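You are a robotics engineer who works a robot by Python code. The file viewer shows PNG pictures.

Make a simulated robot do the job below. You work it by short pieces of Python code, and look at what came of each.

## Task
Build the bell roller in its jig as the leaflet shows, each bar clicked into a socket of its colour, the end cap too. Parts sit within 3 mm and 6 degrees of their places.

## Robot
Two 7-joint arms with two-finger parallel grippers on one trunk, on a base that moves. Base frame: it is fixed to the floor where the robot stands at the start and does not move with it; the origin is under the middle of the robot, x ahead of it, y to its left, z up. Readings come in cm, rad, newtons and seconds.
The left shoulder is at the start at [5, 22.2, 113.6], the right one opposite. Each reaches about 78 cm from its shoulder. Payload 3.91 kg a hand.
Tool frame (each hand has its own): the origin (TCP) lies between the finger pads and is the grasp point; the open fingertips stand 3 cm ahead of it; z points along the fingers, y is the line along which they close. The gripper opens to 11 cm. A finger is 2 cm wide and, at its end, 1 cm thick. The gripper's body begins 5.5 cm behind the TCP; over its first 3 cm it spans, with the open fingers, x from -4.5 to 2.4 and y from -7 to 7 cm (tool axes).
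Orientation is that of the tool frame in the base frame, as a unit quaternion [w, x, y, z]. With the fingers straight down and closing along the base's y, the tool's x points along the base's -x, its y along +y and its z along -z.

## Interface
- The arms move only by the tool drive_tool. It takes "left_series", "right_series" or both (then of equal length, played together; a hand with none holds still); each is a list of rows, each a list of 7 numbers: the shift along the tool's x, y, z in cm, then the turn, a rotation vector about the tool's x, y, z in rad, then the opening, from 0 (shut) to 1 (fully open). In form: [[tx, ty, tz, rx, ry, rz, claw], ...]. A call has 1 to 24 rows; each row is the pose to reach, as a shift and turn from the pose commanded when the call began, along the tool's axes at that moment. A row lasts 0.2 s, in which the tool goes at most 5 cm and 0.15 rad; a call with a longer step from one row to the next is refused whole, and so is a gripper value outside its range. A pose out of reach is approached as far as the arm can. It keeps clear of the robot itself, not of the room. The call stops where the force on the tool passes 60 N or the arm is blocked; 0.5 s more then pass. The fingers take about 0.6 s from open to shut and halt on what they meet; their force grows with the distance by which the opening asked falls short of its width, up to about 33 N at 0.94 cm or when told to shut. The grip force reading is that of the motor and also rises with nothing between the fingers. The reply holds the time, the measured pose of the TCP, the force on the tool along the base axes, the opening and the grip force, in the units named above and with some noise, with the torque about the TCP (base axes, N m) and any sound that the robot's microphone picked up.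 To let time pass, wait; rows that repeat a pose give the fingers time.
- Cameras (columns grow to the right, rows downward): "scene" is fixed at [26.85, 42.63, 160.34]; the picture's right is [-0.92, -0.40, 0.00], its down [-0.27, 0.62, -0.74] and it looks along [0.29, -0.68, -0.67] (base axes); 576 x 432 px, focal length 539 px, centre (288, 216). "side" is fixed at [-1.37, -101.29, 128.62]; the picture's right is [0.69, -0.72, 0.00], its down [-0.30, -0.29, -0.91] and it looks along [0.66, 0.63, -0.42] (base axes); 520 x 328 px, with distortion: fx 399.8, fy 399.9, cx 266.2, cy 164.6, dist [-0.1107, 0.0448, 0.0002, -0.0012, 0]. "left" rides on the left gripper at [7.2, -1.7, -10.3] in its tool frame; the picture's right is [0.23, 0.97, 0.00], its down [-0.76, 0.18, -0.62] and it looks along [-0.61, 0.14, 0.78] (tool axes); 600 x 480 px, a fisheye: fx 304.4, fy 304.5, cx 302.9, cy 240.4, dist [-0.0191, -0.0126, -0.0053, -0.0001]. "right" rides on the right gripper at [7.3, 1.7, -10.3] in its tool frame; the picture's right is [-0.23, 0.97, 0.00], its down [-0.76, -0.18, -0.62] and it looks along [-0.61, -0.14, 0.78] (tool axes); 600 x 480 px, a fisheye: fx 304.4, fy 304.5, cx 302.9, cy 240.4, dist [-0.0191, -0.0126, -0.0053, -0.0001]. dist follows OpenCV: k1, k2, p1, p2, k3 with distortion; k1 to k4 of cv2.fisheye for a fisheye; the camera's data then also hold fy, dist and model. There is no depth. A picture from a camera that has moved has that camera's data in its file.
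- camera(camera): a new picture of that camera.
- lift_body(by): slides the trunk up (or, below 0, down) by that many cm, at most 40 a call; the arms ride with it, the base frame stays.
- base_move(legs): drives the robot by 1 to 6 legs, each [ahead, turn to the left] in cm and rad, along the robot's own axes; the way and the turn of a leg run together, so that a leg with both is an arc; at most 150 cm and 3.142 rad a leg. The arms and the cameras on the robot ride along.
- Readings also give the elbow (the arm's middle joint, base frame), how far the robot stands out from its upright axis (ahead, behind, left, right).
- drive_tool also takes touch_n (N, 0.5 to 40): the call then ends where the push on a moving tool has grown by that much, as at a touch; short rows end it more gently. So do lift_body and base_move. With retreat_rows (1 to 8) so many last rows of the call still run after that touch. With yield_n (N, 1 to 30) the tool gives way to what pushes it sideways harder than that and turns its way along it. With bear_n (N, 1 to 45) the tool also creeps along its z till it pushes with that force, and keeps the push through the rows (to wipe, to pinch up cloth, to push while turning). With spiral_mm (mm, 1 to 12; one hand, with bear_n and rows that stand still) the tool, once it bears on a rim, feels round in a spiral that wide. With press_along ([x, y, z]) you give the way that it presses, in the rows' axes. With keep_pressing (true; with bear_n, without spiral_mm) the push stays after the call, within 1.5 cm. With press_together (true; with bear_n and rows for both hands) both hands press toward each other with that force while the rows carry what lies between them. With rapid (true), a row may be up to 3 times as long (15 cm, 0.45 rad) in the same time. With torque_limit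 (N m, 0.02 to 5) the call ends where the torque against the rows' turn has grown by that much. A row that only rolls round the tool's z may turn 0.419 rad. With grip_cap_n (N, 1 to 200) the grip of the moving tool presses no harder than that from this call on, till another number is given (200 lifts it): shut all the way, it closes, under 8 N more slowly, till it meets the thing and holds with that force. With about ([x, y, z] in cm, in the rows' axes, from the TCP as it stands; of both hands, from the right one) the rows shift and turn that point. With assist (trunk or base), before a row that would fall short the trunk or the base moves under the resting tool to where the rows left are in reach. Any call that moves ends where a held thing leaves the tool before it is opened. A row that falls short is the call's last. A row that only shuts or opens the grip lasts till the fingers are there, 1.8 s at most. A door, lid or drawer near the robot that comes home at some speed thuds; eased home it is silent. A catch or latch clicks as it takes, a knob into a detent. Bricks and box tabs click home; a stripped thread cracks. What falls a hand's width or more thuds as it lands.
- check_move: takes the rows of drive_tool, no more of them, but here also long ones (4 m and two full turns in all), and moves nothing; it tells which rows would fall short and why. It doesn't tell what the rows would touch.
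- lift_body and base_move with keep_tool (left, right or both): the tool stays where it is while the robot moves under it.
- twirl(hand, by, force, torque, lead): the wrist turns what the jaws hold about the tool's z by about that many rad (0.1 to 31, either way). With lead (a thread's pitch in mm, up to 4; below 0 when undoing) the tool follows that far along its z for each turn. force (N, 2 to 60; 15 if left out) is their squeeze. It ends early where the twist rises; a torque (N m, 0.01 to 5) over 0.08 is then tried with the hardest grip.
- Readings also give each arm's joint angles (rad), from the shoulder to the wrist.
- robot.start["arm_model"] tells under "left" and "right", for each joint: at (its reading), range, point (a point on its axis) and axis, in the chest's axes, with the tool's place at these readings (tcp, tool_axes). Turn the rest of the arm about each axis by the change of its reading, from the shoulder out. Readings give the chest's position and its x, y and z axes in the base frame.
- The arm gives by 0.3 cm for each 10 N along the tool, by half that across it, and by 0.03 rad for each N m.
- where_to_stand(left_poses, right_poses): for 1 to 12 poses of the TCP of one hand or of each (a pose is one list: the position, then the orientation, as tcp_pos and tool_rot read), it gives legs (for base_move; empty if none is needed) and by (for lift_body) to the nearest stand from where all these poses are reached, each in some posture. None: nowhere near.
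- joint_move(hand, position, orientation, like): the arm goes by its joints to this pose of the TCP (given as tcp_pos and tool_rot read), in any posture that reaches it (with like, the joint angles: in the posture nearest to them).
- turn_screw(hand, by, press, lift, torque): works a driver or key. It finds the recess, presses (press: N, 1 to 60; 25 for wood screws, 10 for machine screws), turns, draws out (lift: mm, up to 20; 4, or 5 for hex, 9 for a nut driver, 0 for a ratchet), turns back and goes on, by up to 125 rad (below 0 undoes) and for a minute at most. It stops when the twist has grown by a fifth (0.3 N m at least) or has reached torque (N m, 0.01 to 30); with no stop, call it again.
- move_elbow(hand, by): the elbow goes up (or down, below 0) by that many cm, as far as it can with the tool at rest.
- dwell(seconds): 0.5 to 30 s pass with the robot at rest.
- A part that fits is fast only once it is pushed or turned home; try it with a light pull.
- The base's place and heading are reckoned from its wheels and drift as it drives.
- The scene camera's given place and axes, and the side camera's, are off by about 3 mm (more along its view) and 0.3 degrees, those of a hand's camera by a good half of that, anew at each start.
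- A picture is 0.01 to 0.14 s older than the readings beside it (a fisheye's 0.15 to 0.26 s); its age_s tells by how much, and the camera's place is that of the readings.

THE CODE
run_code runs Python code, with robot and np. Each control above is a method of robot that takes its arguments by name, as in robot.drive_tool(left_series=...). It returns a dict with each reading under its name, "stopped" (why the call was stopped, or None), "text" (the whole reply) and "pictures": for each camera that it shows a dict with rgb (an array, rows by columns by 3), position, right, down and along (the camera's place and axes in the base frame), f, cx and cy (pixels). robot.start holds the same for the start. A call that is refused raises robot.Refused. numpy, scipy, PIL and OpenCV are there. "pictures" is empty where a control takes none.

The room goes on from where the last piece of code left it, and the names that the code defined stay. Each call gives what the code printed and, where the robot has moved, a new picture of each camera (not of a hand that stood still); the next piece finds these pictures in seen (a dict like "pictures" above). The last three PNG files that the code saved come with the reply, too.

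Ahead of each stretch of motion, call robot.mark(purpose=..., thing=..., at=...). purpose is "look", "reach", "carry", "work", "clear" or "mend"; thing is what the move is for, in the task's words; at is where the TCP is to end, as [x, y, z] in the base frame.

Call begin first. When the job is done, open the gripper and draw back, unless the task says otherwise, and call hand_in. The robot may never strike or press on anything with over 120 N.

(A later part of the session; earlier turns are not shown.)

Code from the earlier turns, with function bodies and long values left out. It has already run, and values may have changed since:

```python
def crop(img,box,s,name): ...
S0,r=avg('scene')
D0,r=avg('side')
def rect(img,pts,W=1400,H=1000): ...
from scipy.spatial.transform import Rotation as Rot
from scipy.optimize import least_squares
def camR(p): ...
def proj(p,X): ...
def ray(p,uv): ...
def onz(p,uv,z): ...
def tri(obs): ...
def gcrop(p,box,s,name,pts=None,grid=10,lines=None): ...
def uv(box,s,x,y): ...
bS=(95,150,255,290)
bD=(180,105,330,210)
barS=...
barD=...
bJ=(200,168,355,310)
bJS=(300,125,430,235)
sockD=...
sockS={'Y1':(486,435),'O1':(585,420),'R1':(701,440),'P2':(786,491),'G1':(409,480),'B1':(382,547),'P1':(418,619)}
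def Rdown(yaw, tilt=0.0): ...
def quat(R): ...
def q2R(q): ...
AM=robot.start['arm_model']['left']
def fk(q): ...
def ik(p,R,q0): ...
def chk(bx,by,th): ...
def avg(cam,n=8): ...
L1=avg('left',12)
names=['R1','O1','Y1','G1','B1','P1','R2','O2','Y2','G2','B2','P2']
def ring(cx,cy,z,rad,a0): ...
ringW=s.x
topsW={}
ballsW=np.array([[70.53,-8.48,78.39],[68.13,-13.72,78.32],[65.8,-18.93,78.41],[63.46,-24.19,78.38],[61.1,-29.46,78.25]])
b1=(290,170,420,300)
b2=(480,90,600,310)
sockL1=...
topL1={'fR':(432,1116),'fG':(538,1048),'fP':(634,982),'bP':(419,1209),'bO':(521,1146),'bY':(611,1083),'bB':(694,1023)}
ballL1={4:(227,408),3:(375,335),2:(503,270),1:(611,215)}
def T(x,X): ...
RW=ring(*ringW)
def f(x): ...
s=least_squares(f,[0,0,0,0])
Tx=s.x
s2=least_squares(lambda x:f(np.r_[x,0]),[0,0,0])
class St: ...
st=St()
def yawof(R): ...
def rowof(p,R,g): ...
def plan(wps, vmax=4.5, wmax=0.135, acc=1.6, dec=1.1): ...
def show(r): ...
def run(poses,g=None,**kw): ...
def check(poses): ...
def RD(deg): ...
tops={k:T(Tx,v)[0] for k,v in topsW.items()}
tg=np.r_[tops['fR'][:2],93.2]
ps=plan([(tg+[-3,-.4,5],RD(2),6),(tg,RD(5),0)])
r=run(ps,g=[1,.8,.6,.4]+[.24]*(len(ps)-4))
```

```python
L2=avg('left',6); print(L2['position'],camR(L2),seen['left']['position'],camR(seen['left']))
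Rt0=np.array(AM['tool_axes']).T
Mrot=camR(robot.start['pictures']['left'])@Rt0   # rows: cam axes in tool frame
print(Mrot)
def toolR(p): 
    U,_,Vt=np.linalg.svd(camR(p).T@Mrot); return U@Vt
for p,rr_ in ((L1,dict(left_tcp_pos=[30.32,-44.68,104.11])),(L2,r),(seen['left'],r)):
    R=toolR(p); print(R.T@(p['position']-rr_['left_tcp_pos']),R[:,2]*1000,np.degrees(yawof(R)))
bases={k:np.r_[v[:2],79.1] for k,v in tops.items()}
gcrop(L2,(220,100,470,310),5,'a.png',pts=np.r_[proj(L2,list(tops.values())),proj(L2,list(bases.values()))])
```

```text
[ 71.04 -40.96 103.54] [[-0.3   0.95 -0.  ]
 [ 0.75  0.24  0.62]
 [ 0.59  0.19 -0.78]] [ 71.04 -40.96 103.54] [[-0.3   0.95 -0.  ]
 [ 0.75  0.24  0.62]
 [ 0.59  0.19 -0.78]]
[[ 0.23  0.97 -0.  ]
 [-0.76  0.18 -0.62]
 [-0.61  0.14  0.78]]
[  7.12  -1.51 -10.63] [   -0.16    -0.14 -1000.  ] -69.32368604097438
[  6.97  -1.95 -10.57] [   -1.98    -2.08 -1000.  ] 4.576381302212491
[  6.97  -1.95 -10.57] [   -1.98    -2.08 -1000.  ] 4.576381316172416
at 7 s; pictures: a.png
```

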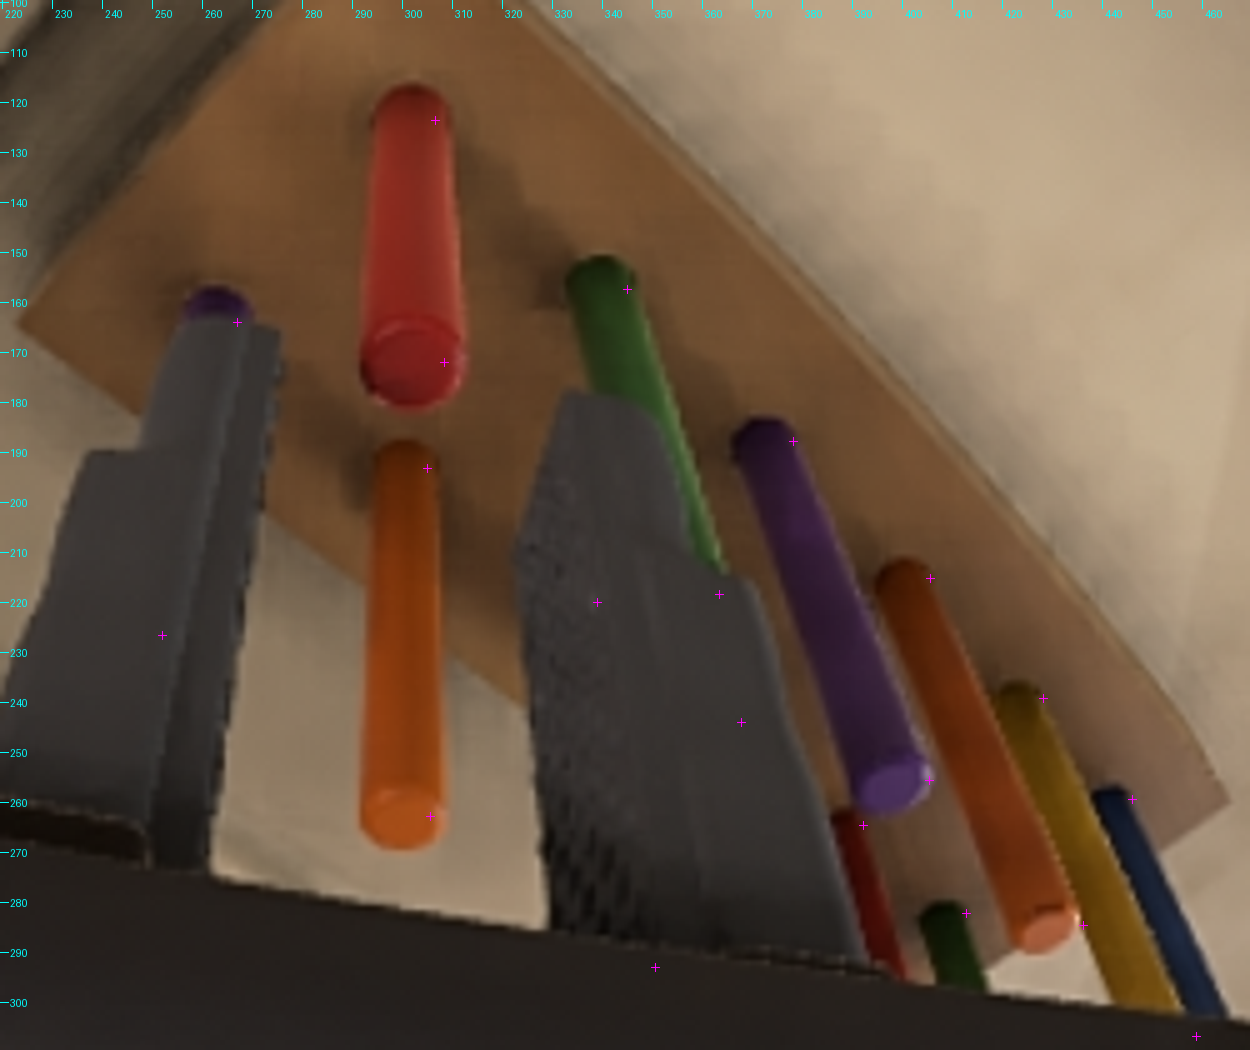

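```python
R1p=avg('right',1)
print(R1p['position']-np.array(r['right_tcp_pos']), RD(-69.35).T@(R1p['position']-np.array(r['right_tcp_pos'])), RD(-69.35).T@(R1p['position']-np.array([-4.56,-53.06,106.2])))
print(camR(R1p)@RD(-69.35), camR(robot.start['pictures']['right'])@RD(0))
# FK from joints
def fkw(r):
    p,R,_=fk(np.array(r['left_joint angles'])); C=np.array(r['chest axes']).T
    return C@p+r['chest position'],C@R
p_,R_=fkw(r); print(p_,R_[:,2]*1000,np.degrees(yawof(R_)), R_.T@(L2['position']-p_))
print(r['left_tool_rot'],r['right_tool_rot'])
def toolcam(p,off,R=None):
    q=dict(p); q['position']=np.array(off,float); q['right'],q['down'],q['along']=Mrot if R is None else R; return q
for nm,im,w in (('a.png',L2,2.63),('b.png',L1,11.0)):
    pts=[(x,s*(w/2+t),3) for x in (-1,1) for s in (-1,1) for t in (0,1)]
    gcrop(im,(225,150,385,300) if w<5 else (140,130,460,280),7 if w<5 else 4,nm,pts=proj(toolcam(im,[7.2,-1.7,-10.3]),pts),lines=[proj(toolcam(im,[7.04,-1.77,-10.58]),[(1,s*w/2,-2),(1,s*w/2,3),(-1,s*w/2,3),(-1,s*w/2,-2)]) for s in (-1,1)])
```

```text
[-0.87  7.4  10.43] [  7.23   1.8  -10.43] [  7.2    1.79 -10.43]
[[-0.23  0.97  0.  ]
 [-0.76 -0.18 -0.62]
 [-0.61 -0.14  0.78]] [[-0.23  0.97  0.  ]
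 [-0.76 -0.18 -0.62]
 [-0.61 -0.14  0.78]]
[ 77.81 -38.52  93.16] [  -3.9    -1.04 -999.99] 4.689723602095524 [  6.99  -1.89 -10.35]
[-0.003, -0.041, 0.999, 0.0] [0.0, 0.569, 0.822, 0.0]
at 7 s; pictures: a.png, b.png
```

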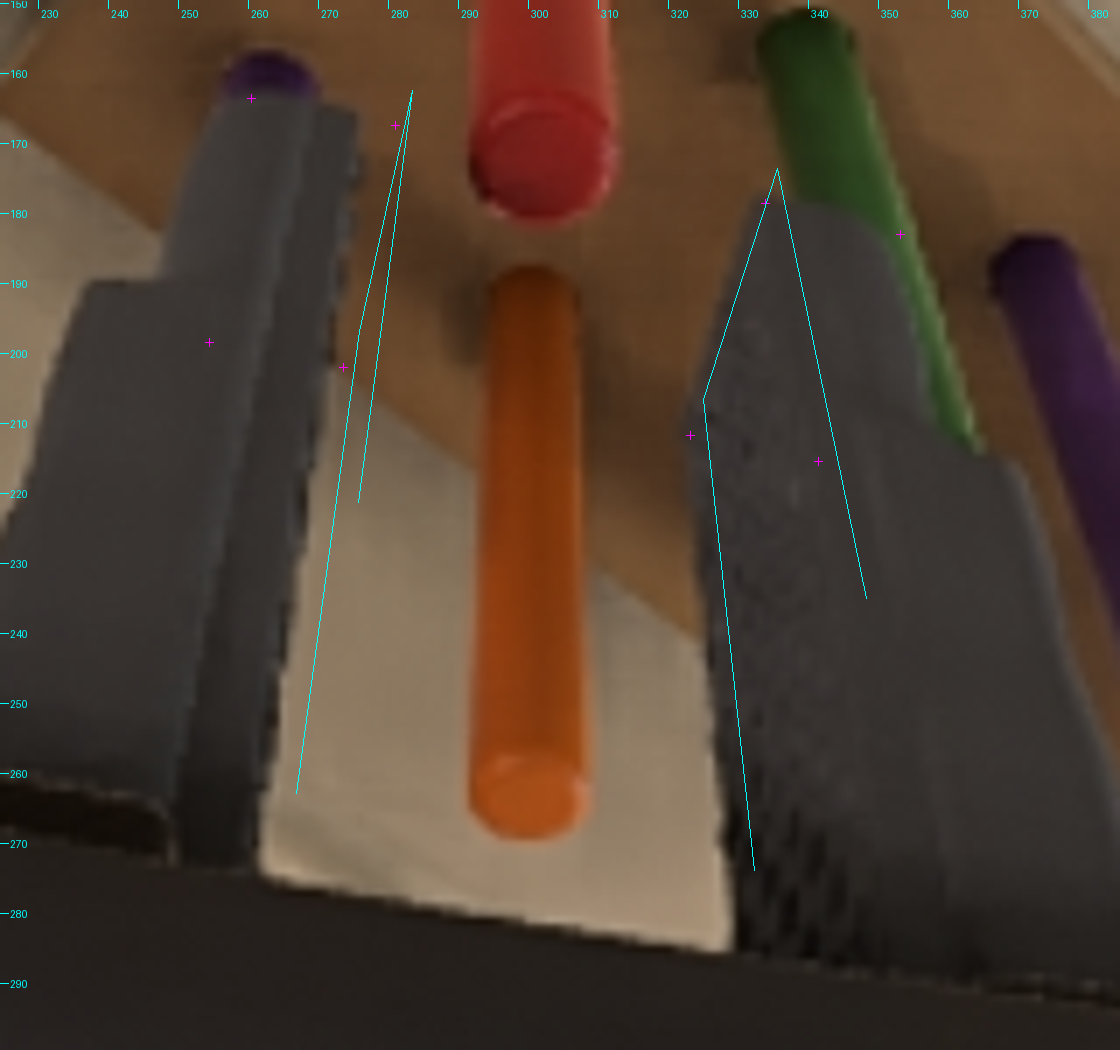

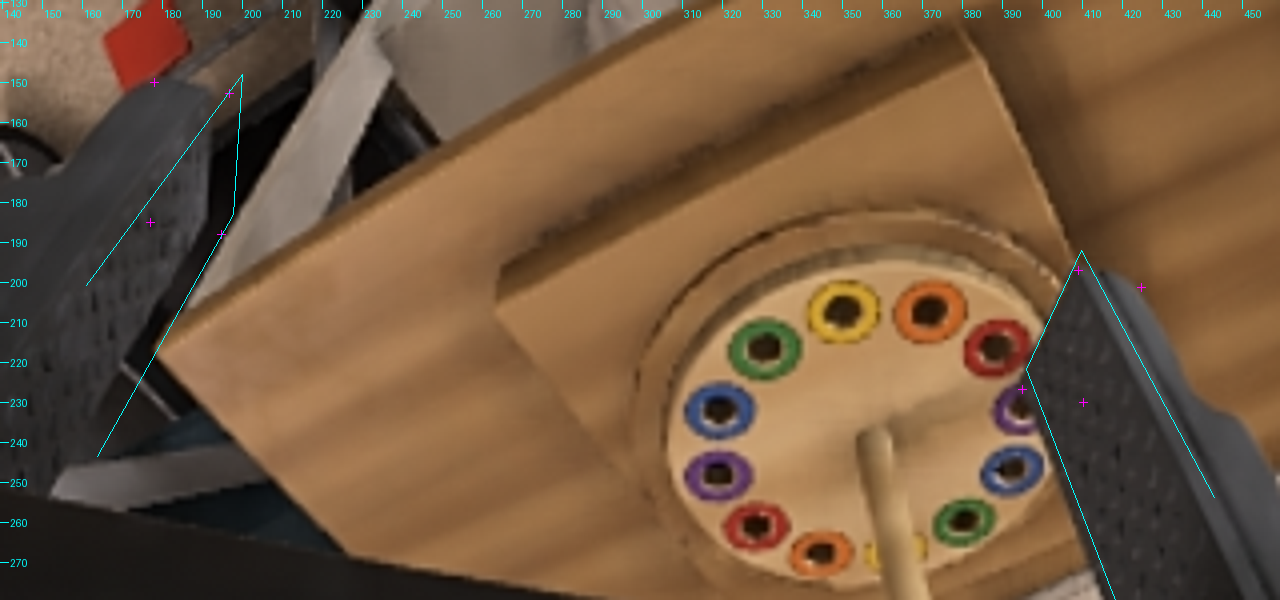

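```python
from scipy.ndimage import map_coordinates, gaussian_filter
MOFF=np.array([7.2,-1.59,-10.3])
def camat(p,pos,R):
    q=dict(p); q['position']=pos+R@MOFF; q['right'],q['down'],q['along']=Mrot@R.T; return q
def feat(p,wl=0.12):
    f=p.get('f32',p['rgb']).astype(float)+6
    s=f.sum(2,keepdims=True)
    return gaussian_filter(np.concatenate([f/s,wl*np.log(s)],2),(0.6,0.6,0))
def edgefit(p,fn,x0,rng=(5,3,2,2),prior=None,F=None,thr=0.004):
    # fn(x)-> list of 3D polylines
    if F is None: F=feat(p)
    x=np.array(x0,float)
    for w in rng:
        Ls=[proj(p,L) for L in fn(x)]
        U=np.concatenate(Ls); Tn=np.concatenate([np.gradient(L,axis=0) for L in Ls]); Tn/=np.linalg.norm(Tn,axis=1,keepdims=True)
        N=np.stack([-Tn[:,1],Tn[:,0]],1); t=np.arange(-w-1,w+1.01,.25)
        C=U[:,None]+N[:,None]*t[None,:,None]
        V=np.stack([map_coordinates(F[...,c],[C[...,1],C[...,0]],order=1,mode='nearest') for c in range(F.shape[2])],-1)
        G=np.linalg.norm(V[:,8:]-V[:,:-8],axis=2)/2; tt=t[4:-4]
        j=np.argmax(G*np.exp(-.5*(tt/(1.5*w))**2),1); gm=G[np.arange(len(j)),j]
        Wt=np.clip(G-0.7*gm[:,None],0,None)*(np.abs(tt[None]-tt[j][:,None])<=1.5); d=(Wt*tt).sum(1)/(Wt.sum(1)+1e-12)
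        ok=(gm>thr)&(j>0)&(j<len(tt)-1); E=U+N*d[:,None]
        def res(y):
            e=((np.concatenate([proj(p,L) for L in fn(y)])-E)*N).sum(1)[ok]
            return e if prior is None else np.r_[e,(y-x0)*prior]
        s=least_squares(res,x,loss='cauchy',f_scale=.5); x=s.x
    e=s.fun[:ok.sum()]
    return x,dict(n=int(ok.sum()),N=len(ok),med=round(float(np.median(np.abs(e))),2),E=E[ok],lines=[proj(p,L) for L in fn(x)])
def circ(c,rad,a0=0,a1=2*np.pi,n=40):
    a=np.linspace(a0,a1,n); return np.array(c)+rad*np.stack([np.cos(a),np.sin(a),0*a],1)
def barlines(cam,top,bot,rad,f0=0.,f1=1.,toparc=True,botarc=True):
    top=np.array(top);bot=np.array(bot);d=(top+bot)[:2]/2-cam[:2];a=np.arctan2(d[1],d[0]);h=np.arccos(min(1,rad/np.linalg.norm(d)))
    L=[]
    for s in (-1,1):
        o=rad*np.array([np.cos(a+np.pi+s*h),np.sin(a+np.pi+s*h),0]); L.append(np.linspace(top+(bot-top)*f0+o,top+(bot-top)*f1+o,25))
    if toparc: L.append(circ(top,rad,a-1.3,a+1.3,14))
    if botarc: L.append(circ(bot,rad,a+np.pi-1.3,a+np.pi+1.3,14))
    return L
pos2=np.array([77.80,-38.50,93.08]); R2=Rot.from_rotvec([-.001,.004,0]).as_matrix()@RD(4.65)
C2=camat(L2,pos2,R2); F2=feat(C2); LL=[]; meas2={}
for k in ['fR','bO','fP','fO']:
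    t0=tops[k]+[0,-.2,0]
    fn=lambda x:barlines(C2['position'],[x[0],x[1],88.55],[x[2],x[3],79.1],x[4])
    x,i=edgefit(C2,fn,[t0[0],t0[1],t0[0],t0[1],.53],F=F2); LL+=i['lines']; meas2[k]=x
    print(k,x,x[:2]-tops[k][:2],x[2:4]-tops[k][:2],i['n'],i['med'])
gcrop(C2,(220,100,470,310),5,'a.png',lines=LL)
C1=camat(L1,np.array([30.30,-44.65,104.16]),RD(-69.35))
def ringfn(rad_idx): return lambda x:[circ(c,x[5],n=24) for i,c in enumerate(ring(*x[:5])) if i in rad_idx]
c0=T(Tx,ringW[:3])[0]
x,i=edgefit(C1,ringfn([0,1,3,4,7,8,9,10,11]),[c0[0]-.2,c0[1],79.8,5.84,ringW[4]+Tx[2],1.2]); print(x,np.degrees(x[4]),i['n'],i['med']); ring1=x
gcrop(C1,(290,170,420,300),8,'b.png',lines=i['lines'])
```

```text
fR [ 77.57 -38.56  77.45 -38.6    0.52] [-0.2  -0.06] [-0.32 -0.1 ] 78 0.2
bO [ 83.87 -36.66  83.81 -36.7    0.53] [-0.27 -0.07] [-0.33 -0.11] 78 0.13
fP [ 81.31 -30.52  81.31 -30.53   0.56] [-0.12 -0.19] [-0.12 -0.2 ] 70 0.11
fO [ 83.12 -26.57  83.23 -26.54   0.58] [-0.15 -0.29] [-0.05 -0.26] 78 0.19
[ 418.2  -365.56 -501.71  103.99   -1.75   22.37] -100.18384674612524 215 0.22
at 7 s; pictures: a.png, b.png
```

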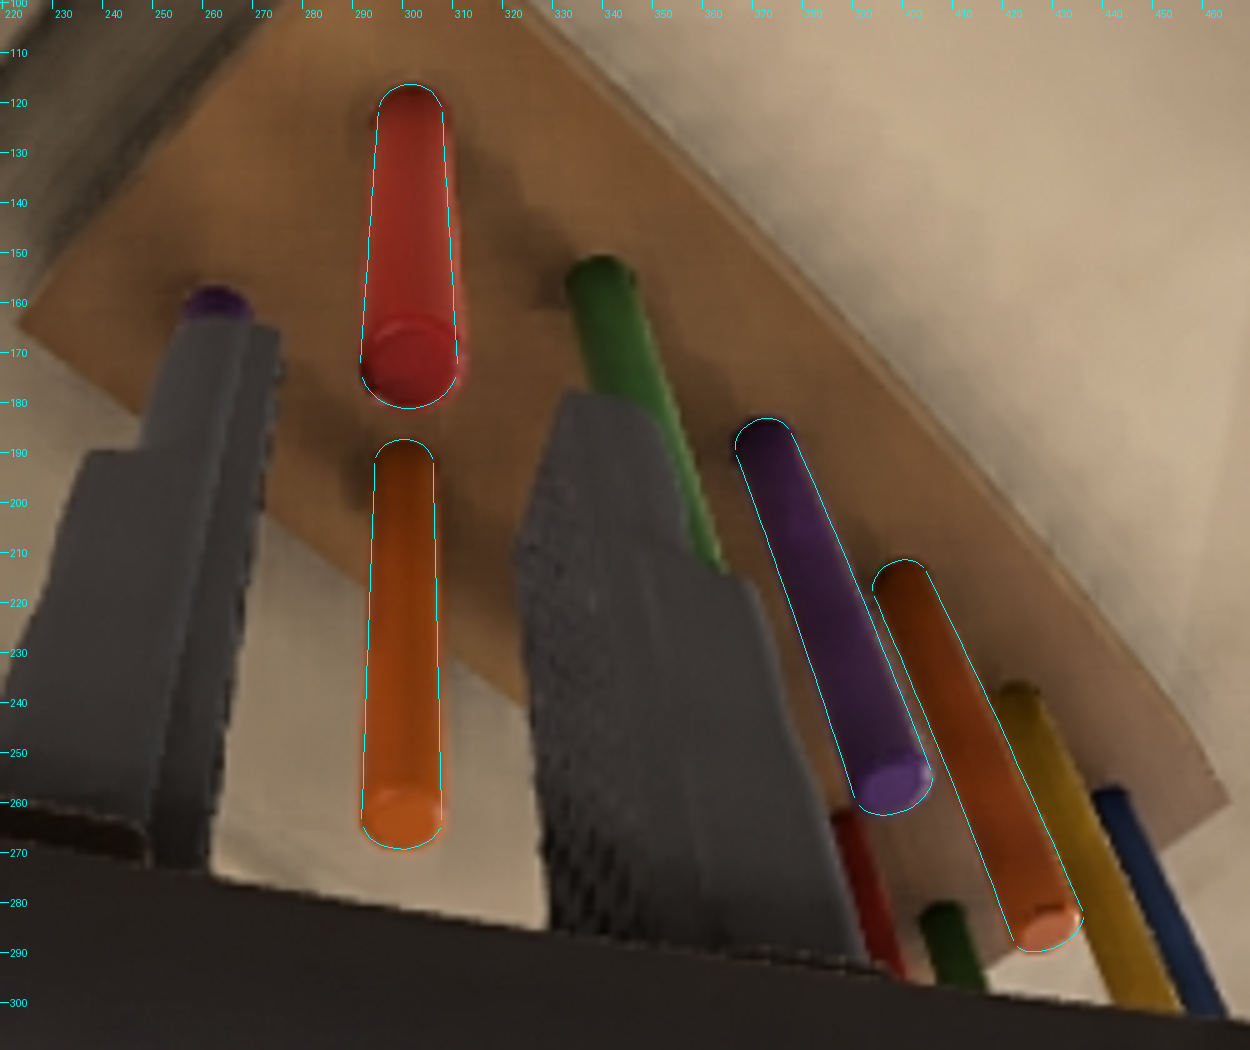

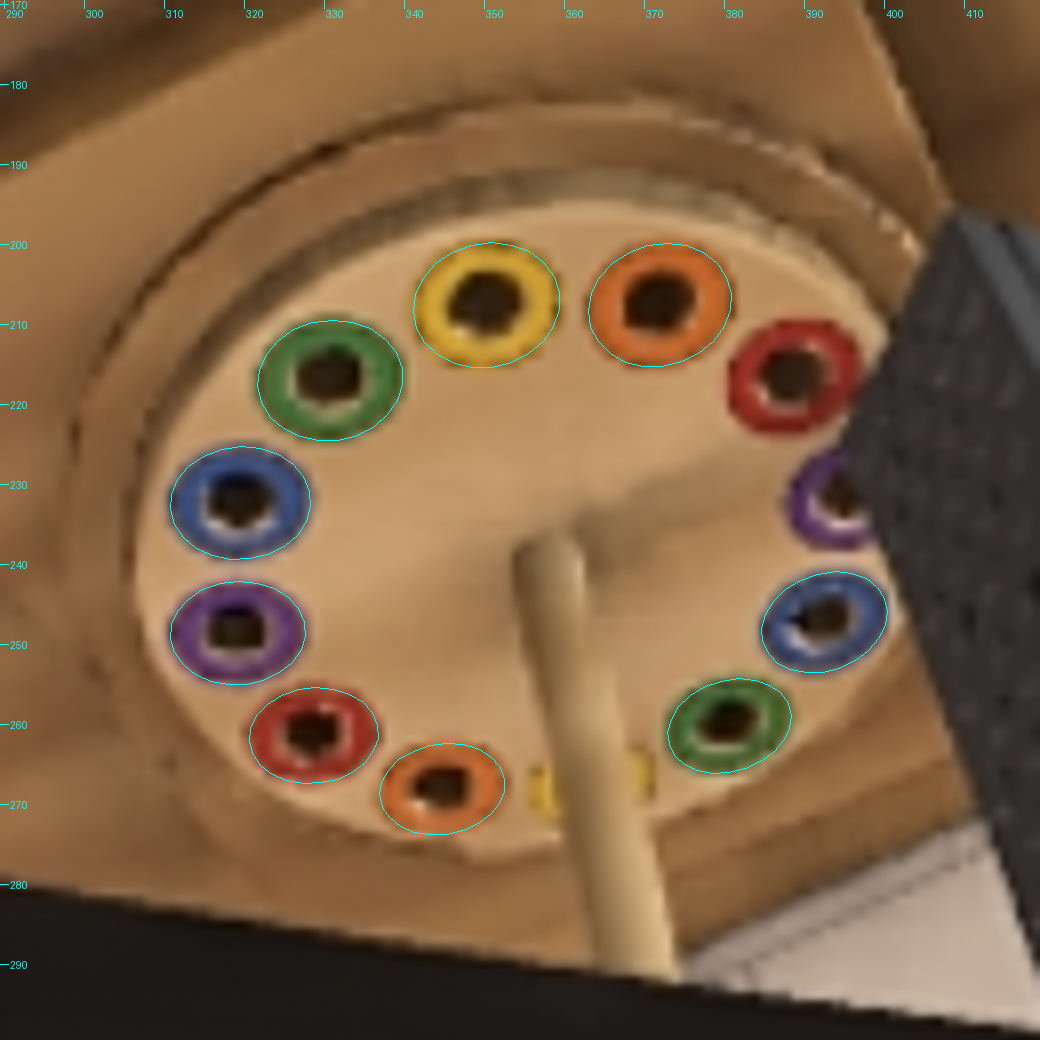

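```python
tg=np.array([77.65,-38.54,88.5])
ps=plan([(tg,RD(5),0)]); print(len(ps))
r=run(ps+[ps[-1]],g=[.24]*len(ps)+[0])
gcrop(seen['left'],(220,100,470,310),4,'a.png')
```

```text
4
t 8.5 stop: None pos [77.8, -38.56, 88.34] err [ 0.15 -0.02 -0.16] rot err mrad [-0.09  2.    2.76] yaw 5.2 F [0.2, 0.0, 0.2] M [-0.01, 0.01, 0.01] w 1.08 gf 33.1
   >> left joints allow a turn about the tool's z of: [1.222, -4.538]
at 9 s; pictures: scene, left, side, a.png
```

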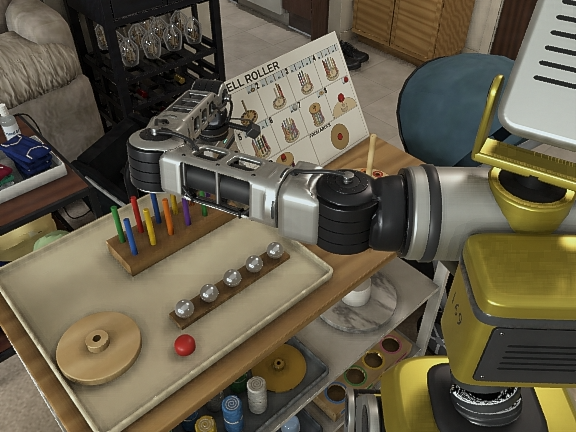

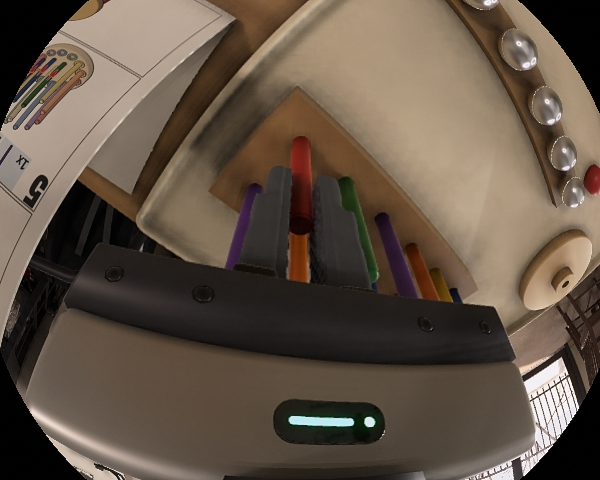

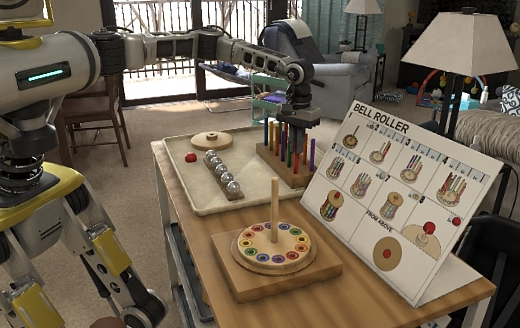

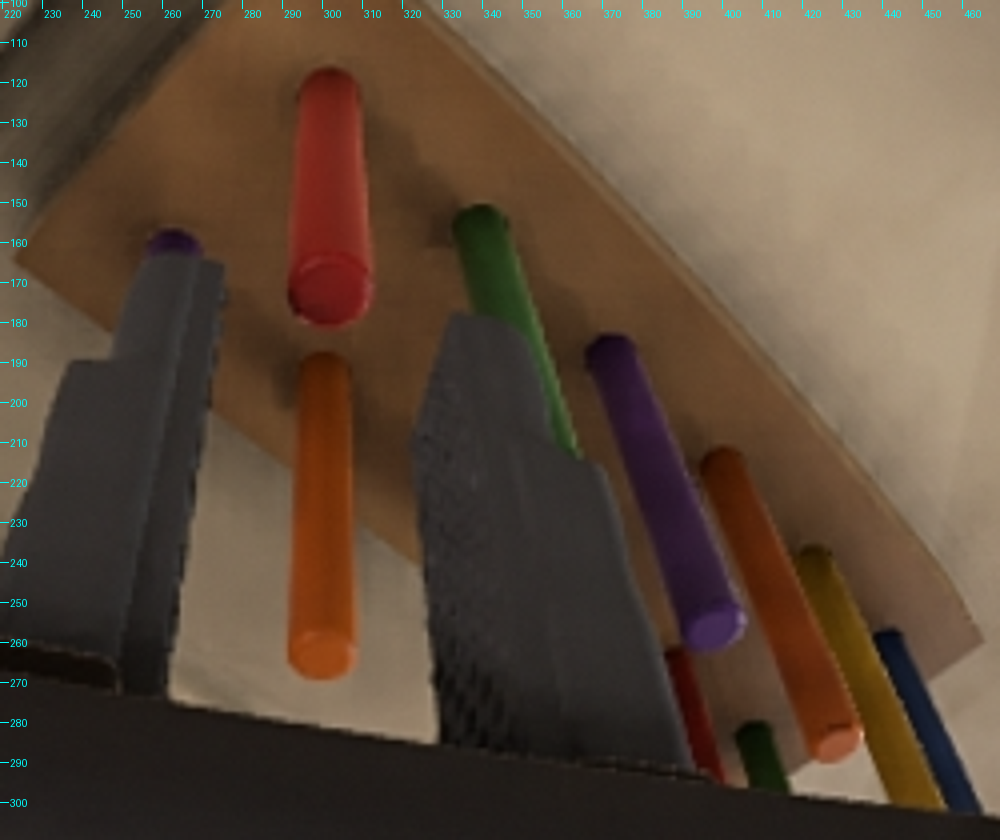

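```python
L3=avg('left',4); r3=r
def ringfn(idx,rad=5.84,rr=1.256): return lambda x:[circ(c,rr,n=24) for i,c in enumerate(ring(x[0],x[1],x[2],rad,x[3])) if i in idx]
x,i=edgefit(C1,ringfn([0,1,3,4,7,8,9,10,11]),[c0[0]-.2,c0[1],79.8,ringW[4]+Tx[2]]); print(x,np.degrees(x[3]),i['n'],i['med']); ring1=x
SK=dict(zip(names,ring(x[0],x[1],x[2],5.84,x[3]))); print(SK); ctr=x[:2].copy()
a=st.p.copy(); tg=np.r_[SK['R1'][:2],94.0]
ps=plan([(np.r_[a[:2],95.2],RD(5),2.5),([54.5,-61.5,95.2],RD(-8),6),(tg,RD(-10),0)]); print(len(ps)); print(np.array([p for p,_ in ps])); check(ps)
```

```text
[ 48.28 -56.84  79.86  -1.75] -100.18338840529702 215 0.21
{'R1': array([ 47.25, -62.59,  79.86]), 'O1': array([ 50.26, -62.34,  79.86]), 'Y1': array([ 52.74, -60.61,  79.86]), 'G1': array([ 54.03, -57.87,  79.86]), 'B1': array([ 53.78, -54.86,  79.86]), 'P1': array([ 52.05, -52.38,  79.86]), 'R2': array([ 49.32, -51.09,  79.86]), 'O2': array([ 46.3 , -51.35,  79.86]), 'Y2': array([ 43.82, -53.07,  79.86]), 'G2': array([ 42.54, -55.81,  79.86]), 'B2': array([ 42.79, -58.82,  79.86]), 'P2': array([ 44.51, -61.3 ,  79.86])}
14
[[ 77.65 -38.54  89.34]
 [ 77.65 -38.54  91.65]
 [ 76.82 -39.36  94.95]
 [ 73.79 -42.37  95.2 ]
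 [ 70.74 -45.4   95.2 ]
 [ 67.68 -48.42  95.2 ]
 [ 64.63 -51.45  95.2 ]
 [ 61.58 -54.48  95.2 ]
 [ 58.52 -57.5   95.2 ]
 [ 55.13 -60.1   95.05]
 [ 51.88 -61.6   94.71]
 [ 49.39 -62.25  94.35]
 [ 47.83 -62.5   94.1 ]
 [ 47.25 -62.59  94.  ]]
every row is in reach
at 9 s; pictures: scene, side
```

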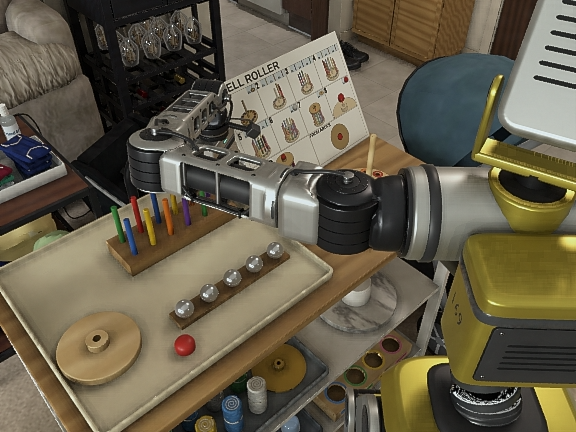

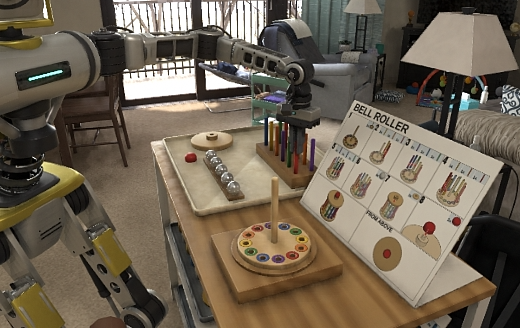

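```python
def plan(wps,vmax=4.6,wmax=0.138,acc=1.8,dec=1.2,alat=2.2,start=None):
    p0,R0_=(st.p,st.R) if start is None else start
    P=[p0]+[np.array(w[0],float) for w in wps]; Rs=[R0_]+[w[1] for w in wps]; B=[0]+[w[2] for w in wps]
    Y=[Rot.from_matrix(R@R0_.T).as_rotvec() for R in Rs]
    Q=[np.r_[p,y] for p,y in zip(P,Y)]; D=[Q[0]]
    for i in range(1,len(Q)):
        if i<len(Q)-1 and np.max(B[i])>0:
            b0,b1=(B[i],B[i]) if np.isscalar(B[i]) else B[i]
            l0=np.linalg.norm(P[i]-P[i-1]);l1=np.linalg.norm(P[i+1]-P[i])
            a=Q[i]+(Q[i-1]-Q[i])*min(b0/l0,1 if i==1 else .5); b=Q[i]+(Q[i+1]-Q[i])*min(b1/l1,1 if i==len(Q)-2 else .5)
            D+=list(np.linspace(D[-1],a,30)[1:])
            D+=[(1-t)**2*a+2*t*(1-t)*Q[i]+t*t*b for t in np.linspace(0,1,60)[1:]]
        else: D+=list(np.linspace(D[-1],Q[i],30)[1:])
    D=np.array(D); d=np.diff(D,axis=0)
    ds=np.maximum(np.linalg.norm(d[:,:3],axis=1),np.linalg.norm(d[:,3:],axis=1)*vmax/wmax)+1e-9
    S=np.r_[0,np.cumsum(ds)]; n=max(20,int(S[-1]/.25)); g=np.linspace(0,S[-1],n+1); h=g[1]
    X=np.stack([np.interp(g,S,D[:,j]) for j in range(3)],1)
    k=np.r_[0,np.linalg.norm(np.diff(X,2,axis=0),axis=1)/h/h,0]
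    v=np.minimum(vmax,np.sqrt(alat/(k+1e-6))); v=np.maximum(v,1.0); v[0]=v[-1]=0
    for i in range(1,n+1): v[i]=min(v[i],np.sqrt(v[i-1]**2+2*acc*h))
    for i in range(n-1,-1,-1): v[i]=min(v[i],np.sqrt(v[i+1]**2+2*dec*h))
    t=np.r_[0,np.cumsum(2*h/(v[1:]+v[:-1]))]; m=max(1,int(np.ceil(t[-1])))
    ss=np.interp(np.arange(1,m+1)*t[-1]/m,t,g)
    X=np.stack([np.interp(ss,S,D[:,j]) for j in range(6)],1)
    return [(x[:3],Rot.from_rotvec(x[3:]).as_matrix()@R0_) for x in X]
leaf=np.array([T(Tx,v)[0] for v in [(85.03,-49.76,101.35),(70.4,-89.33,100.94),(56.45,-84.05,74.82),(71.11,-44.18,75.33)]])+[-.15,-.1,0]
inrack={k:v[:2]+[-.15,-.15] for k,v in tops.items()}; inrack.pop('fR'); placed={}
st.ztop=91.0
def toolpts(w,held=None):
    P=[]
    for s in (-1,1):
        for z,t in ((3,1.1),(1.2,1.1),(1,1.7),(-1,2),(-3,2.2),(-5.5,2.6)):
            for x in (-1,0,1):
                for y in (0,t): P.append((x,s*(w/2+y),z,0))
    for x in np.linspace(-4.5,2.4,6):
        for y in np.linspace(-7,7,11):
            for z in (-5.5,-8.5,-12): P.append((x,y,z,0))
    P.append((7.8,-1.7,-11,2.8))
    if held is not None: P+=list(held)
    return np.array(P,float)
BAR=lambda L=12.9:[(0,0,z,.56) for z in np.linspace(3,L,12)]
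def clear(ps,w,held=None,skip=(),start=None,verbose=True):
    TP=toolpts(w,held); seq=[(st.p,st.R) if start is None else start]+list(ps); best={}
    cyl=[(k,v,88.5,.56) for k,v in inrack.items()]+[(k,v,st.ztop,.56) for k,v in placed.items()]+[('post',ctr,94.2,.65)]
    e1=leaf[2]-leaf[3];e2=leaf[0]-leaf[3];l1=np.linalg.norm(e1);e1=e1/l1;e2=e2-e1*(e2@e1);l2=np.linalg.norm(e2);e2=e2/l2
    for j in range(1,len(seq)):
        for f in (.25,.5,.75,1):
            p=seq[j-1][0]*(1-f)+seq[j][0]*f; R=seq[j-1][1]*(1-f)+seq[j][1]*f
            X=TP[:,:3]@R.T+p
            for k,c,zt,rad in cyl:
                if k in skip: continue
                dh=np.linalg.norm(X[:,:2]-c,axis=1)-rad-TP[:,3]; dz=X[:,2]-zt-np.where(TP[:,3]>1,TP[:,3],0)
                d=np.where((dh<0)&(dz<0),np.maximum(dh,dz),np.hypot(np.maximum(dh,0),np.maximum(dz,0))).min()
                if d<best.get(k,(9,))[0]: best[k]=(round(float(d),1),j)
            Y=X-leaf[3]; N=np.outer(np.clip(Y@e1,0,l1),e1)+np.outer(np.clip(Y@e2,0,l2),e2)
            d=(np.linalg.norm(Y-N,axis=1)-TP[:,3]).min()
            if d<best.get('leaf',(9,))[0]: best['leaf']=(round(float(d),1),j)
    b=sorted(best.items(),key=lambda kv:kv[1][0])[:5]
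    if verbose: print('rows',len(ps),'clear',b)
    return b[0][1][0] if b else 9
ps=plan([(np.r_[a[:2],95.5],RD(5),(2.8,4)),([54.5,-61.5,95.2],RD(-8),6),(tg,RD(-10),0)]); print(np.array([p for p,_ in ps[:5]]))
if clear(ps,1.1,BAR())>1.2:
    robot.mark(purpose="carry",thing="red bar",at=list(np.r_[tg[:2],91]))
    r=run(ps,g=0)
```

```text
[[ 77.65 -38.54  89.39]
 [ 77.65 -38.54  92.01]
 [ 77.27 -38.92  94.37]
 [ 75.52 -40.66  95.42]
 [ 72.47 -43.68  95.43]]
rows 14 clear [('fG', (1.4, 1)), ('post', (2.4, 12)), ('bP', (2.8, 1)), ('leaf', (2.9, 6)), ('bO', (4.9, 1))]
t 11.8 stop: None pos [47.36, -62.65, 93.95] err [ 0.11 -0.06 -0.05] rot err mrad [-0.17 -1.99  2.27] yaw -9.9 F [0.2, -0.2, 0.1] M [0.01, 0.03, -0.01] w 1.08 gf 32.8
   >> left joints allow a turn about the tool's z of: [1.571, -4.363]
at 12 s; pictures: scene, left, side
```

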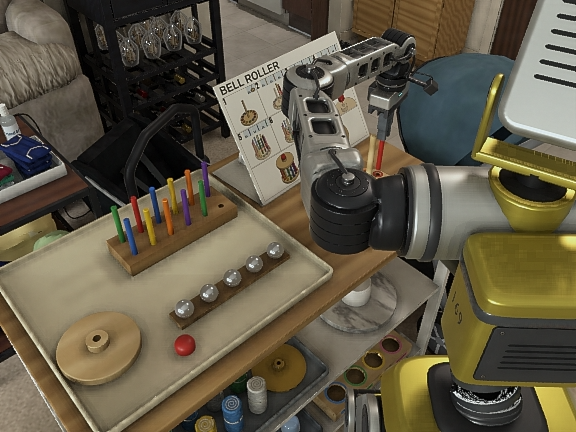

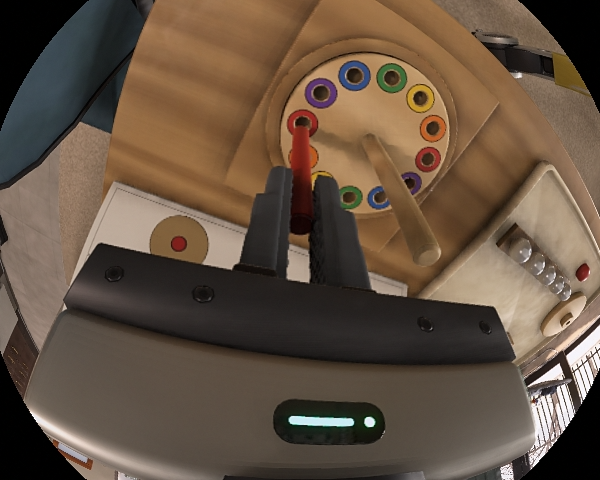

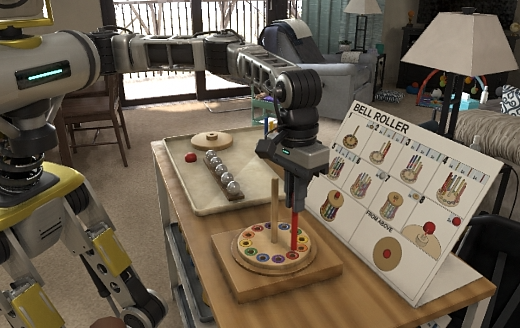

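```python
L4=avg('left',4); r4=r; D4=avg('side',4)
C4=camat(L4,np.array([47.3,-62.62,93.96]),st.R); F4=feat(C4)
x,i=edgefit(C4,ringfn([3,6,7,8,9,10,11]),ring1,F=F4); print(x,np.degrees(x[3]),i['n'],i['med']); ring4=x
print(ring(x[0],x[1],x[2],5.84,x[3])[0])
gcrop(C4,(270,50,460,270),5,'a.png',lines=i['lines']+[proj(C4,circ(ring(x[0],x[1],x[2],5.84,x[3])[0],1.256))])
gcrop(C4,(275,95,335,245),8,'b.png',pts=proj(C4,[st.p+st.R@[0,0,z] for z in (0,3,11,12,13)]))
gcrop(D4,(265,165,320,270),10,'c.png')
print(L4['position']-C4['position'],Rot.from_matrix(toolR(L4)@st.R.T).as_rotvec()*1000)
```

```text
[ 48.15 -56.82  79.97  -1.76] -100.63638901834504 166 0.44
[ 47.08 -62.56  79.97]
[ 0.16 -0.18  0.17] [-2.45 -4.44  2.38]
at 12 s; pictures: a.png, b.png, c.png
```

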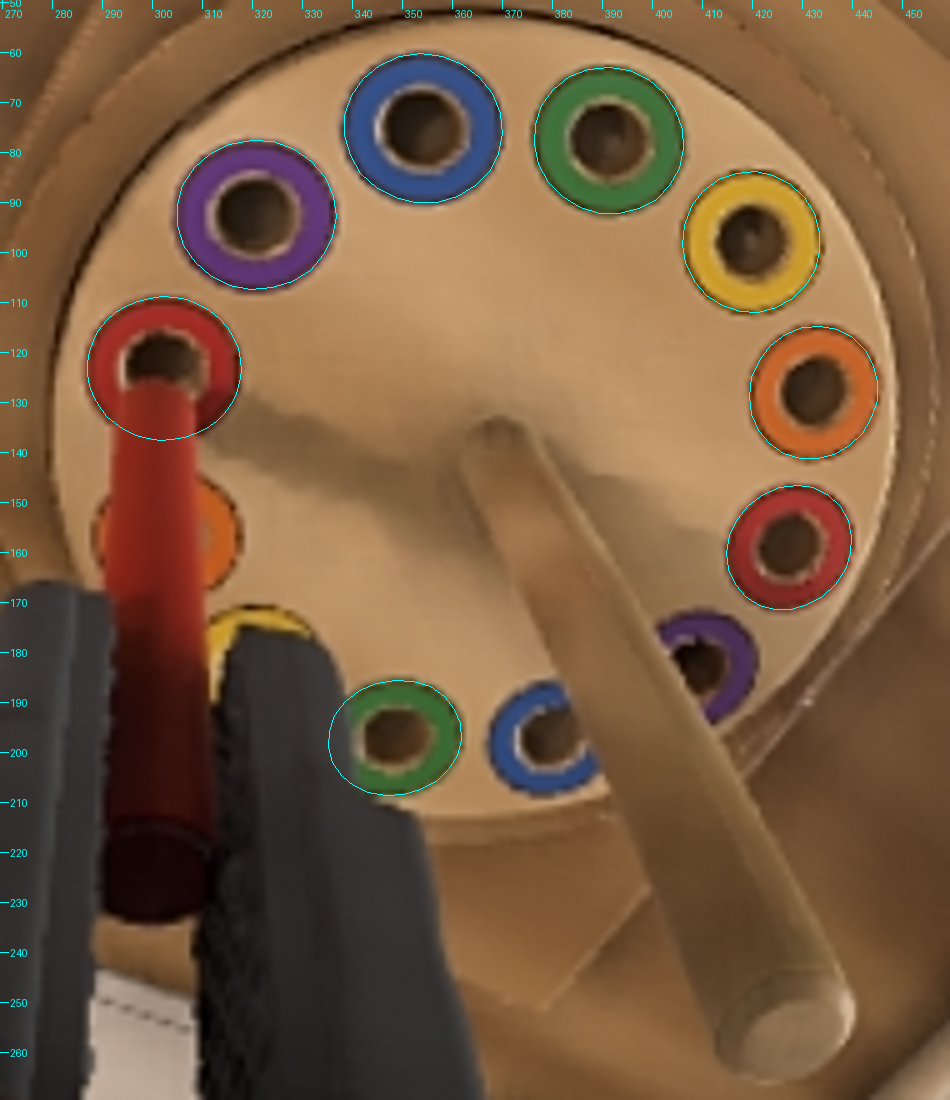

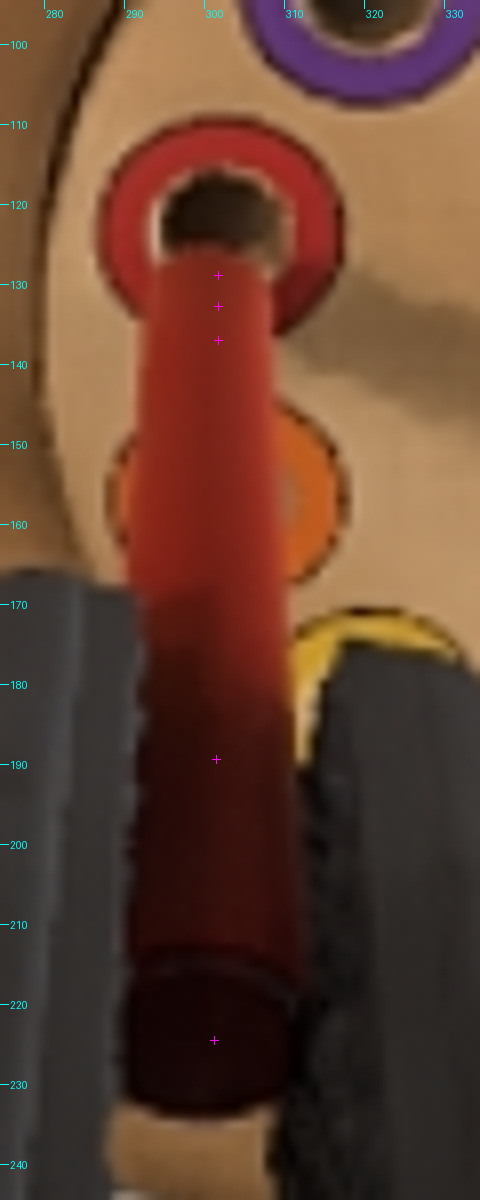

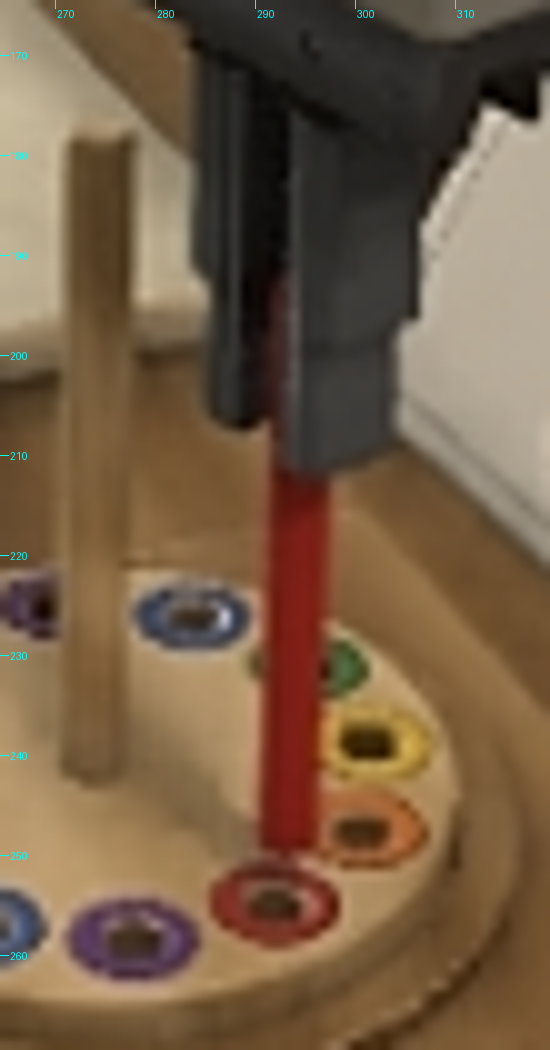

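```python
xy=st.p[:2]+[-.23,.13]
zs=[93.5,93.0,92.6]+list(np.arange(92.35,90.5,-.2))
ps=[(np.r_[xy,z],st.R) for z in zs]
robot.mark(purpose="work",thing="red bar",at=list(np.r_[xy,91.2]))
r=run(ps,g=0,touch_n=12)
print(r['text'])
```

```text
t 15.2 stop: stopped in row 13 (left hand): the force on the tool changed by as much as was asked; the commanded pose now lies on the row's line, as far along as the tool got pos [47.17, -62.44, 91.24] err [0.15 0.02 0.69] rot err mrad [0.   0.   2.27] yaw -9.9 F [1.4, -0.9, 3.1] M [0.01, 0.11, -0.01] w 1.08 gf 33.0
   >> left joints allow a turn about the tool's z of: [1.571, -4.363]
   >> heard: snap
   >> stopped in row 13 (left hand): the force on the tool changed by as much as was asked; the commanded pose now lies on the row's line, as far along as the tool got
t: 15.2
left_tcp_pos: [47.17, -62.44, 91.24]
left_tool_rot: [0.0, 0.086, 0.996, 0.0]
left_force: [1.4, -0.9, 3.1]
left_moment: [0.01, 0.11, -0.01]
left_gripper_width: 1.08
left_grip_force: 33.0
left_joint angles: [1.55, 0.237, -1.667, 0.99, -1.534, 1.475, -1.351]
left_elbow: [56.24, -35.09, 112.6]
right_tcp_pos: [-4.56, -53.08, 106.21]
right_tool_rot: [0.0, 0.569, 0.822, 0.0]
right_force: [-0.2, 0.4, -0.8]
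right_moment: [0.02, 0.01, 0.0]
right_gripper_width: 11.04
right_grip_force: 0.1
right_joint angles: [0.892, 1.468, -0.408, 2.185, -1.332, 2.002, -2.41]
right_elbow: [-26.67, -39.49, 112.68]
left joints allow a turn about the tool's z of: [1.571, -4.363]
trunk travel left (down, up): [-37.9, 10.3]
robot x, y, heading: [18.5, -12.49, -1.215]
stands out: [62.8, 29.3, 33.9, 58.3]
chest position: [18.6, -12.61, 113.68]
chest axes: [[0.3518, -0.9361, 0.0001], [0.9361, 0.3518, 0.0], [0.0, 0.0001, 1.0]]
heard: snap
stopped in row 13 (left hand): the force on the tool changed by as much as was asked; the commanded pose now lies on the row's line, as far along as the tool got
at 15 s; pictures: scene, left, side
```

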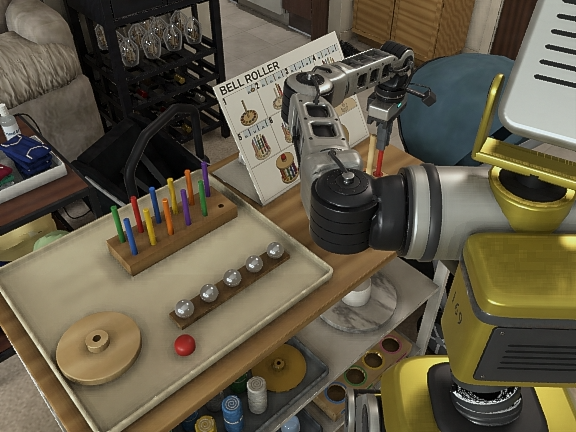

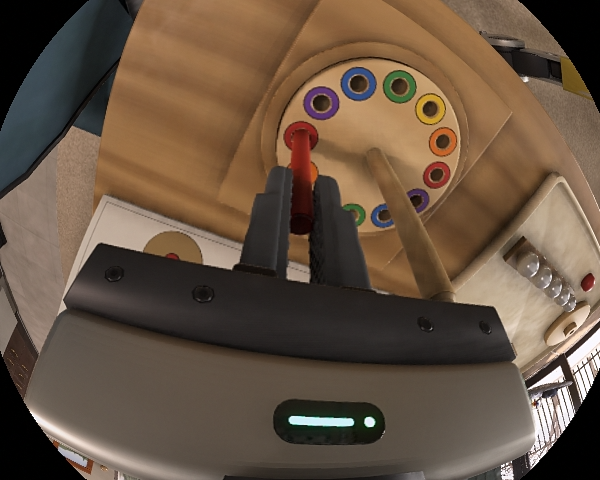

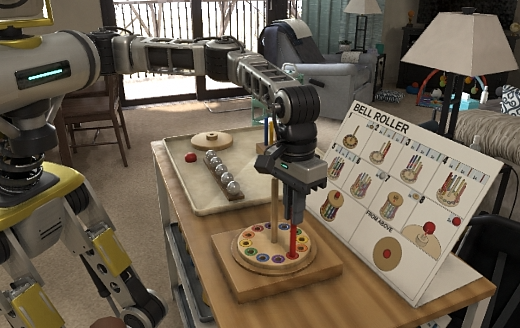

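```python
st.p[2]=91.2
ps=[(st.p+[0,0,d],st.R) for d in (.08,.16,.22,.22,.22)]
r=run(ps,g=0,touch_n=6)
```

```text
t 16.3 stop: None pos [47.1, -62.47, 91.3] err [ 0.08 -0.01 -0.12] rot err mrad [-0.17 -1.99  2.27] yaw -9.9 F [-0.3, -0.2, -1.7] M [-0.04, 0.03, 0.01] w 1.08 gf 33.6
   >> left joints allow a turn about the tool's z of: [1.571, -4.363]
at 16 s; pictures: scene, side
```

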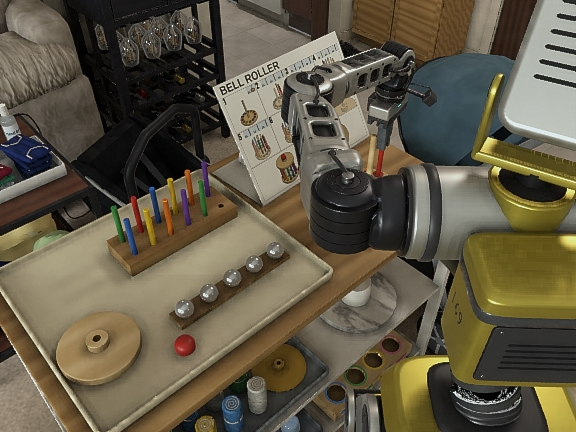

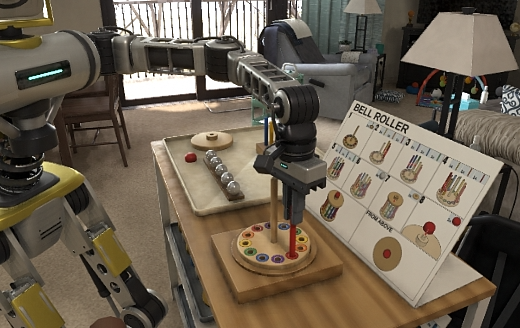

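```python
L5=avg('left',4); D5=avg('side',8)
Lb=st.log[-2]['pictures']['left'] if 'left' in st.log[-2]['pictures'] else None
print(st.log[-2]['pictures'].keys(), seen.keys())
C5=camat(L5,np.array([47.1,-62.46,91.3]),st.R)
x,i=edgefit(C5,ringfn([6,7,8,9,10,11]),ring4); print(x,np.degrees(x[3]),i['n'],i['med'])
if Lb is not None:
    x,i=edgefit(camat(Lb,np.array([47.1,-62.46,91.2]),st.R),ringfn([6,7,8,9,10,11]),ring4); print(x,np.degrees(x[3]),i['n'],i['med'])
d=np.clip(128+4*(D5['f32']-D4['f32']*D5['f32'][280:,250:400].mean()/D4['f32'][280:,250:400].mean()),0,255).astype(np.uint8)
gcrop(np.concatenate([D5['rgb'][210:290,225:325],d[210:290,225:325]],1),(0,0,200,80),7,'a.png',grid=0)
```

```text
dict_keys([]) dict_keys(['scene', 'right', 'left', 'side'])
[ 48.22 -56.77  79.96  -1.76] -100.68371864681447 144 0.46
at 16 s; pictures: a.png
```

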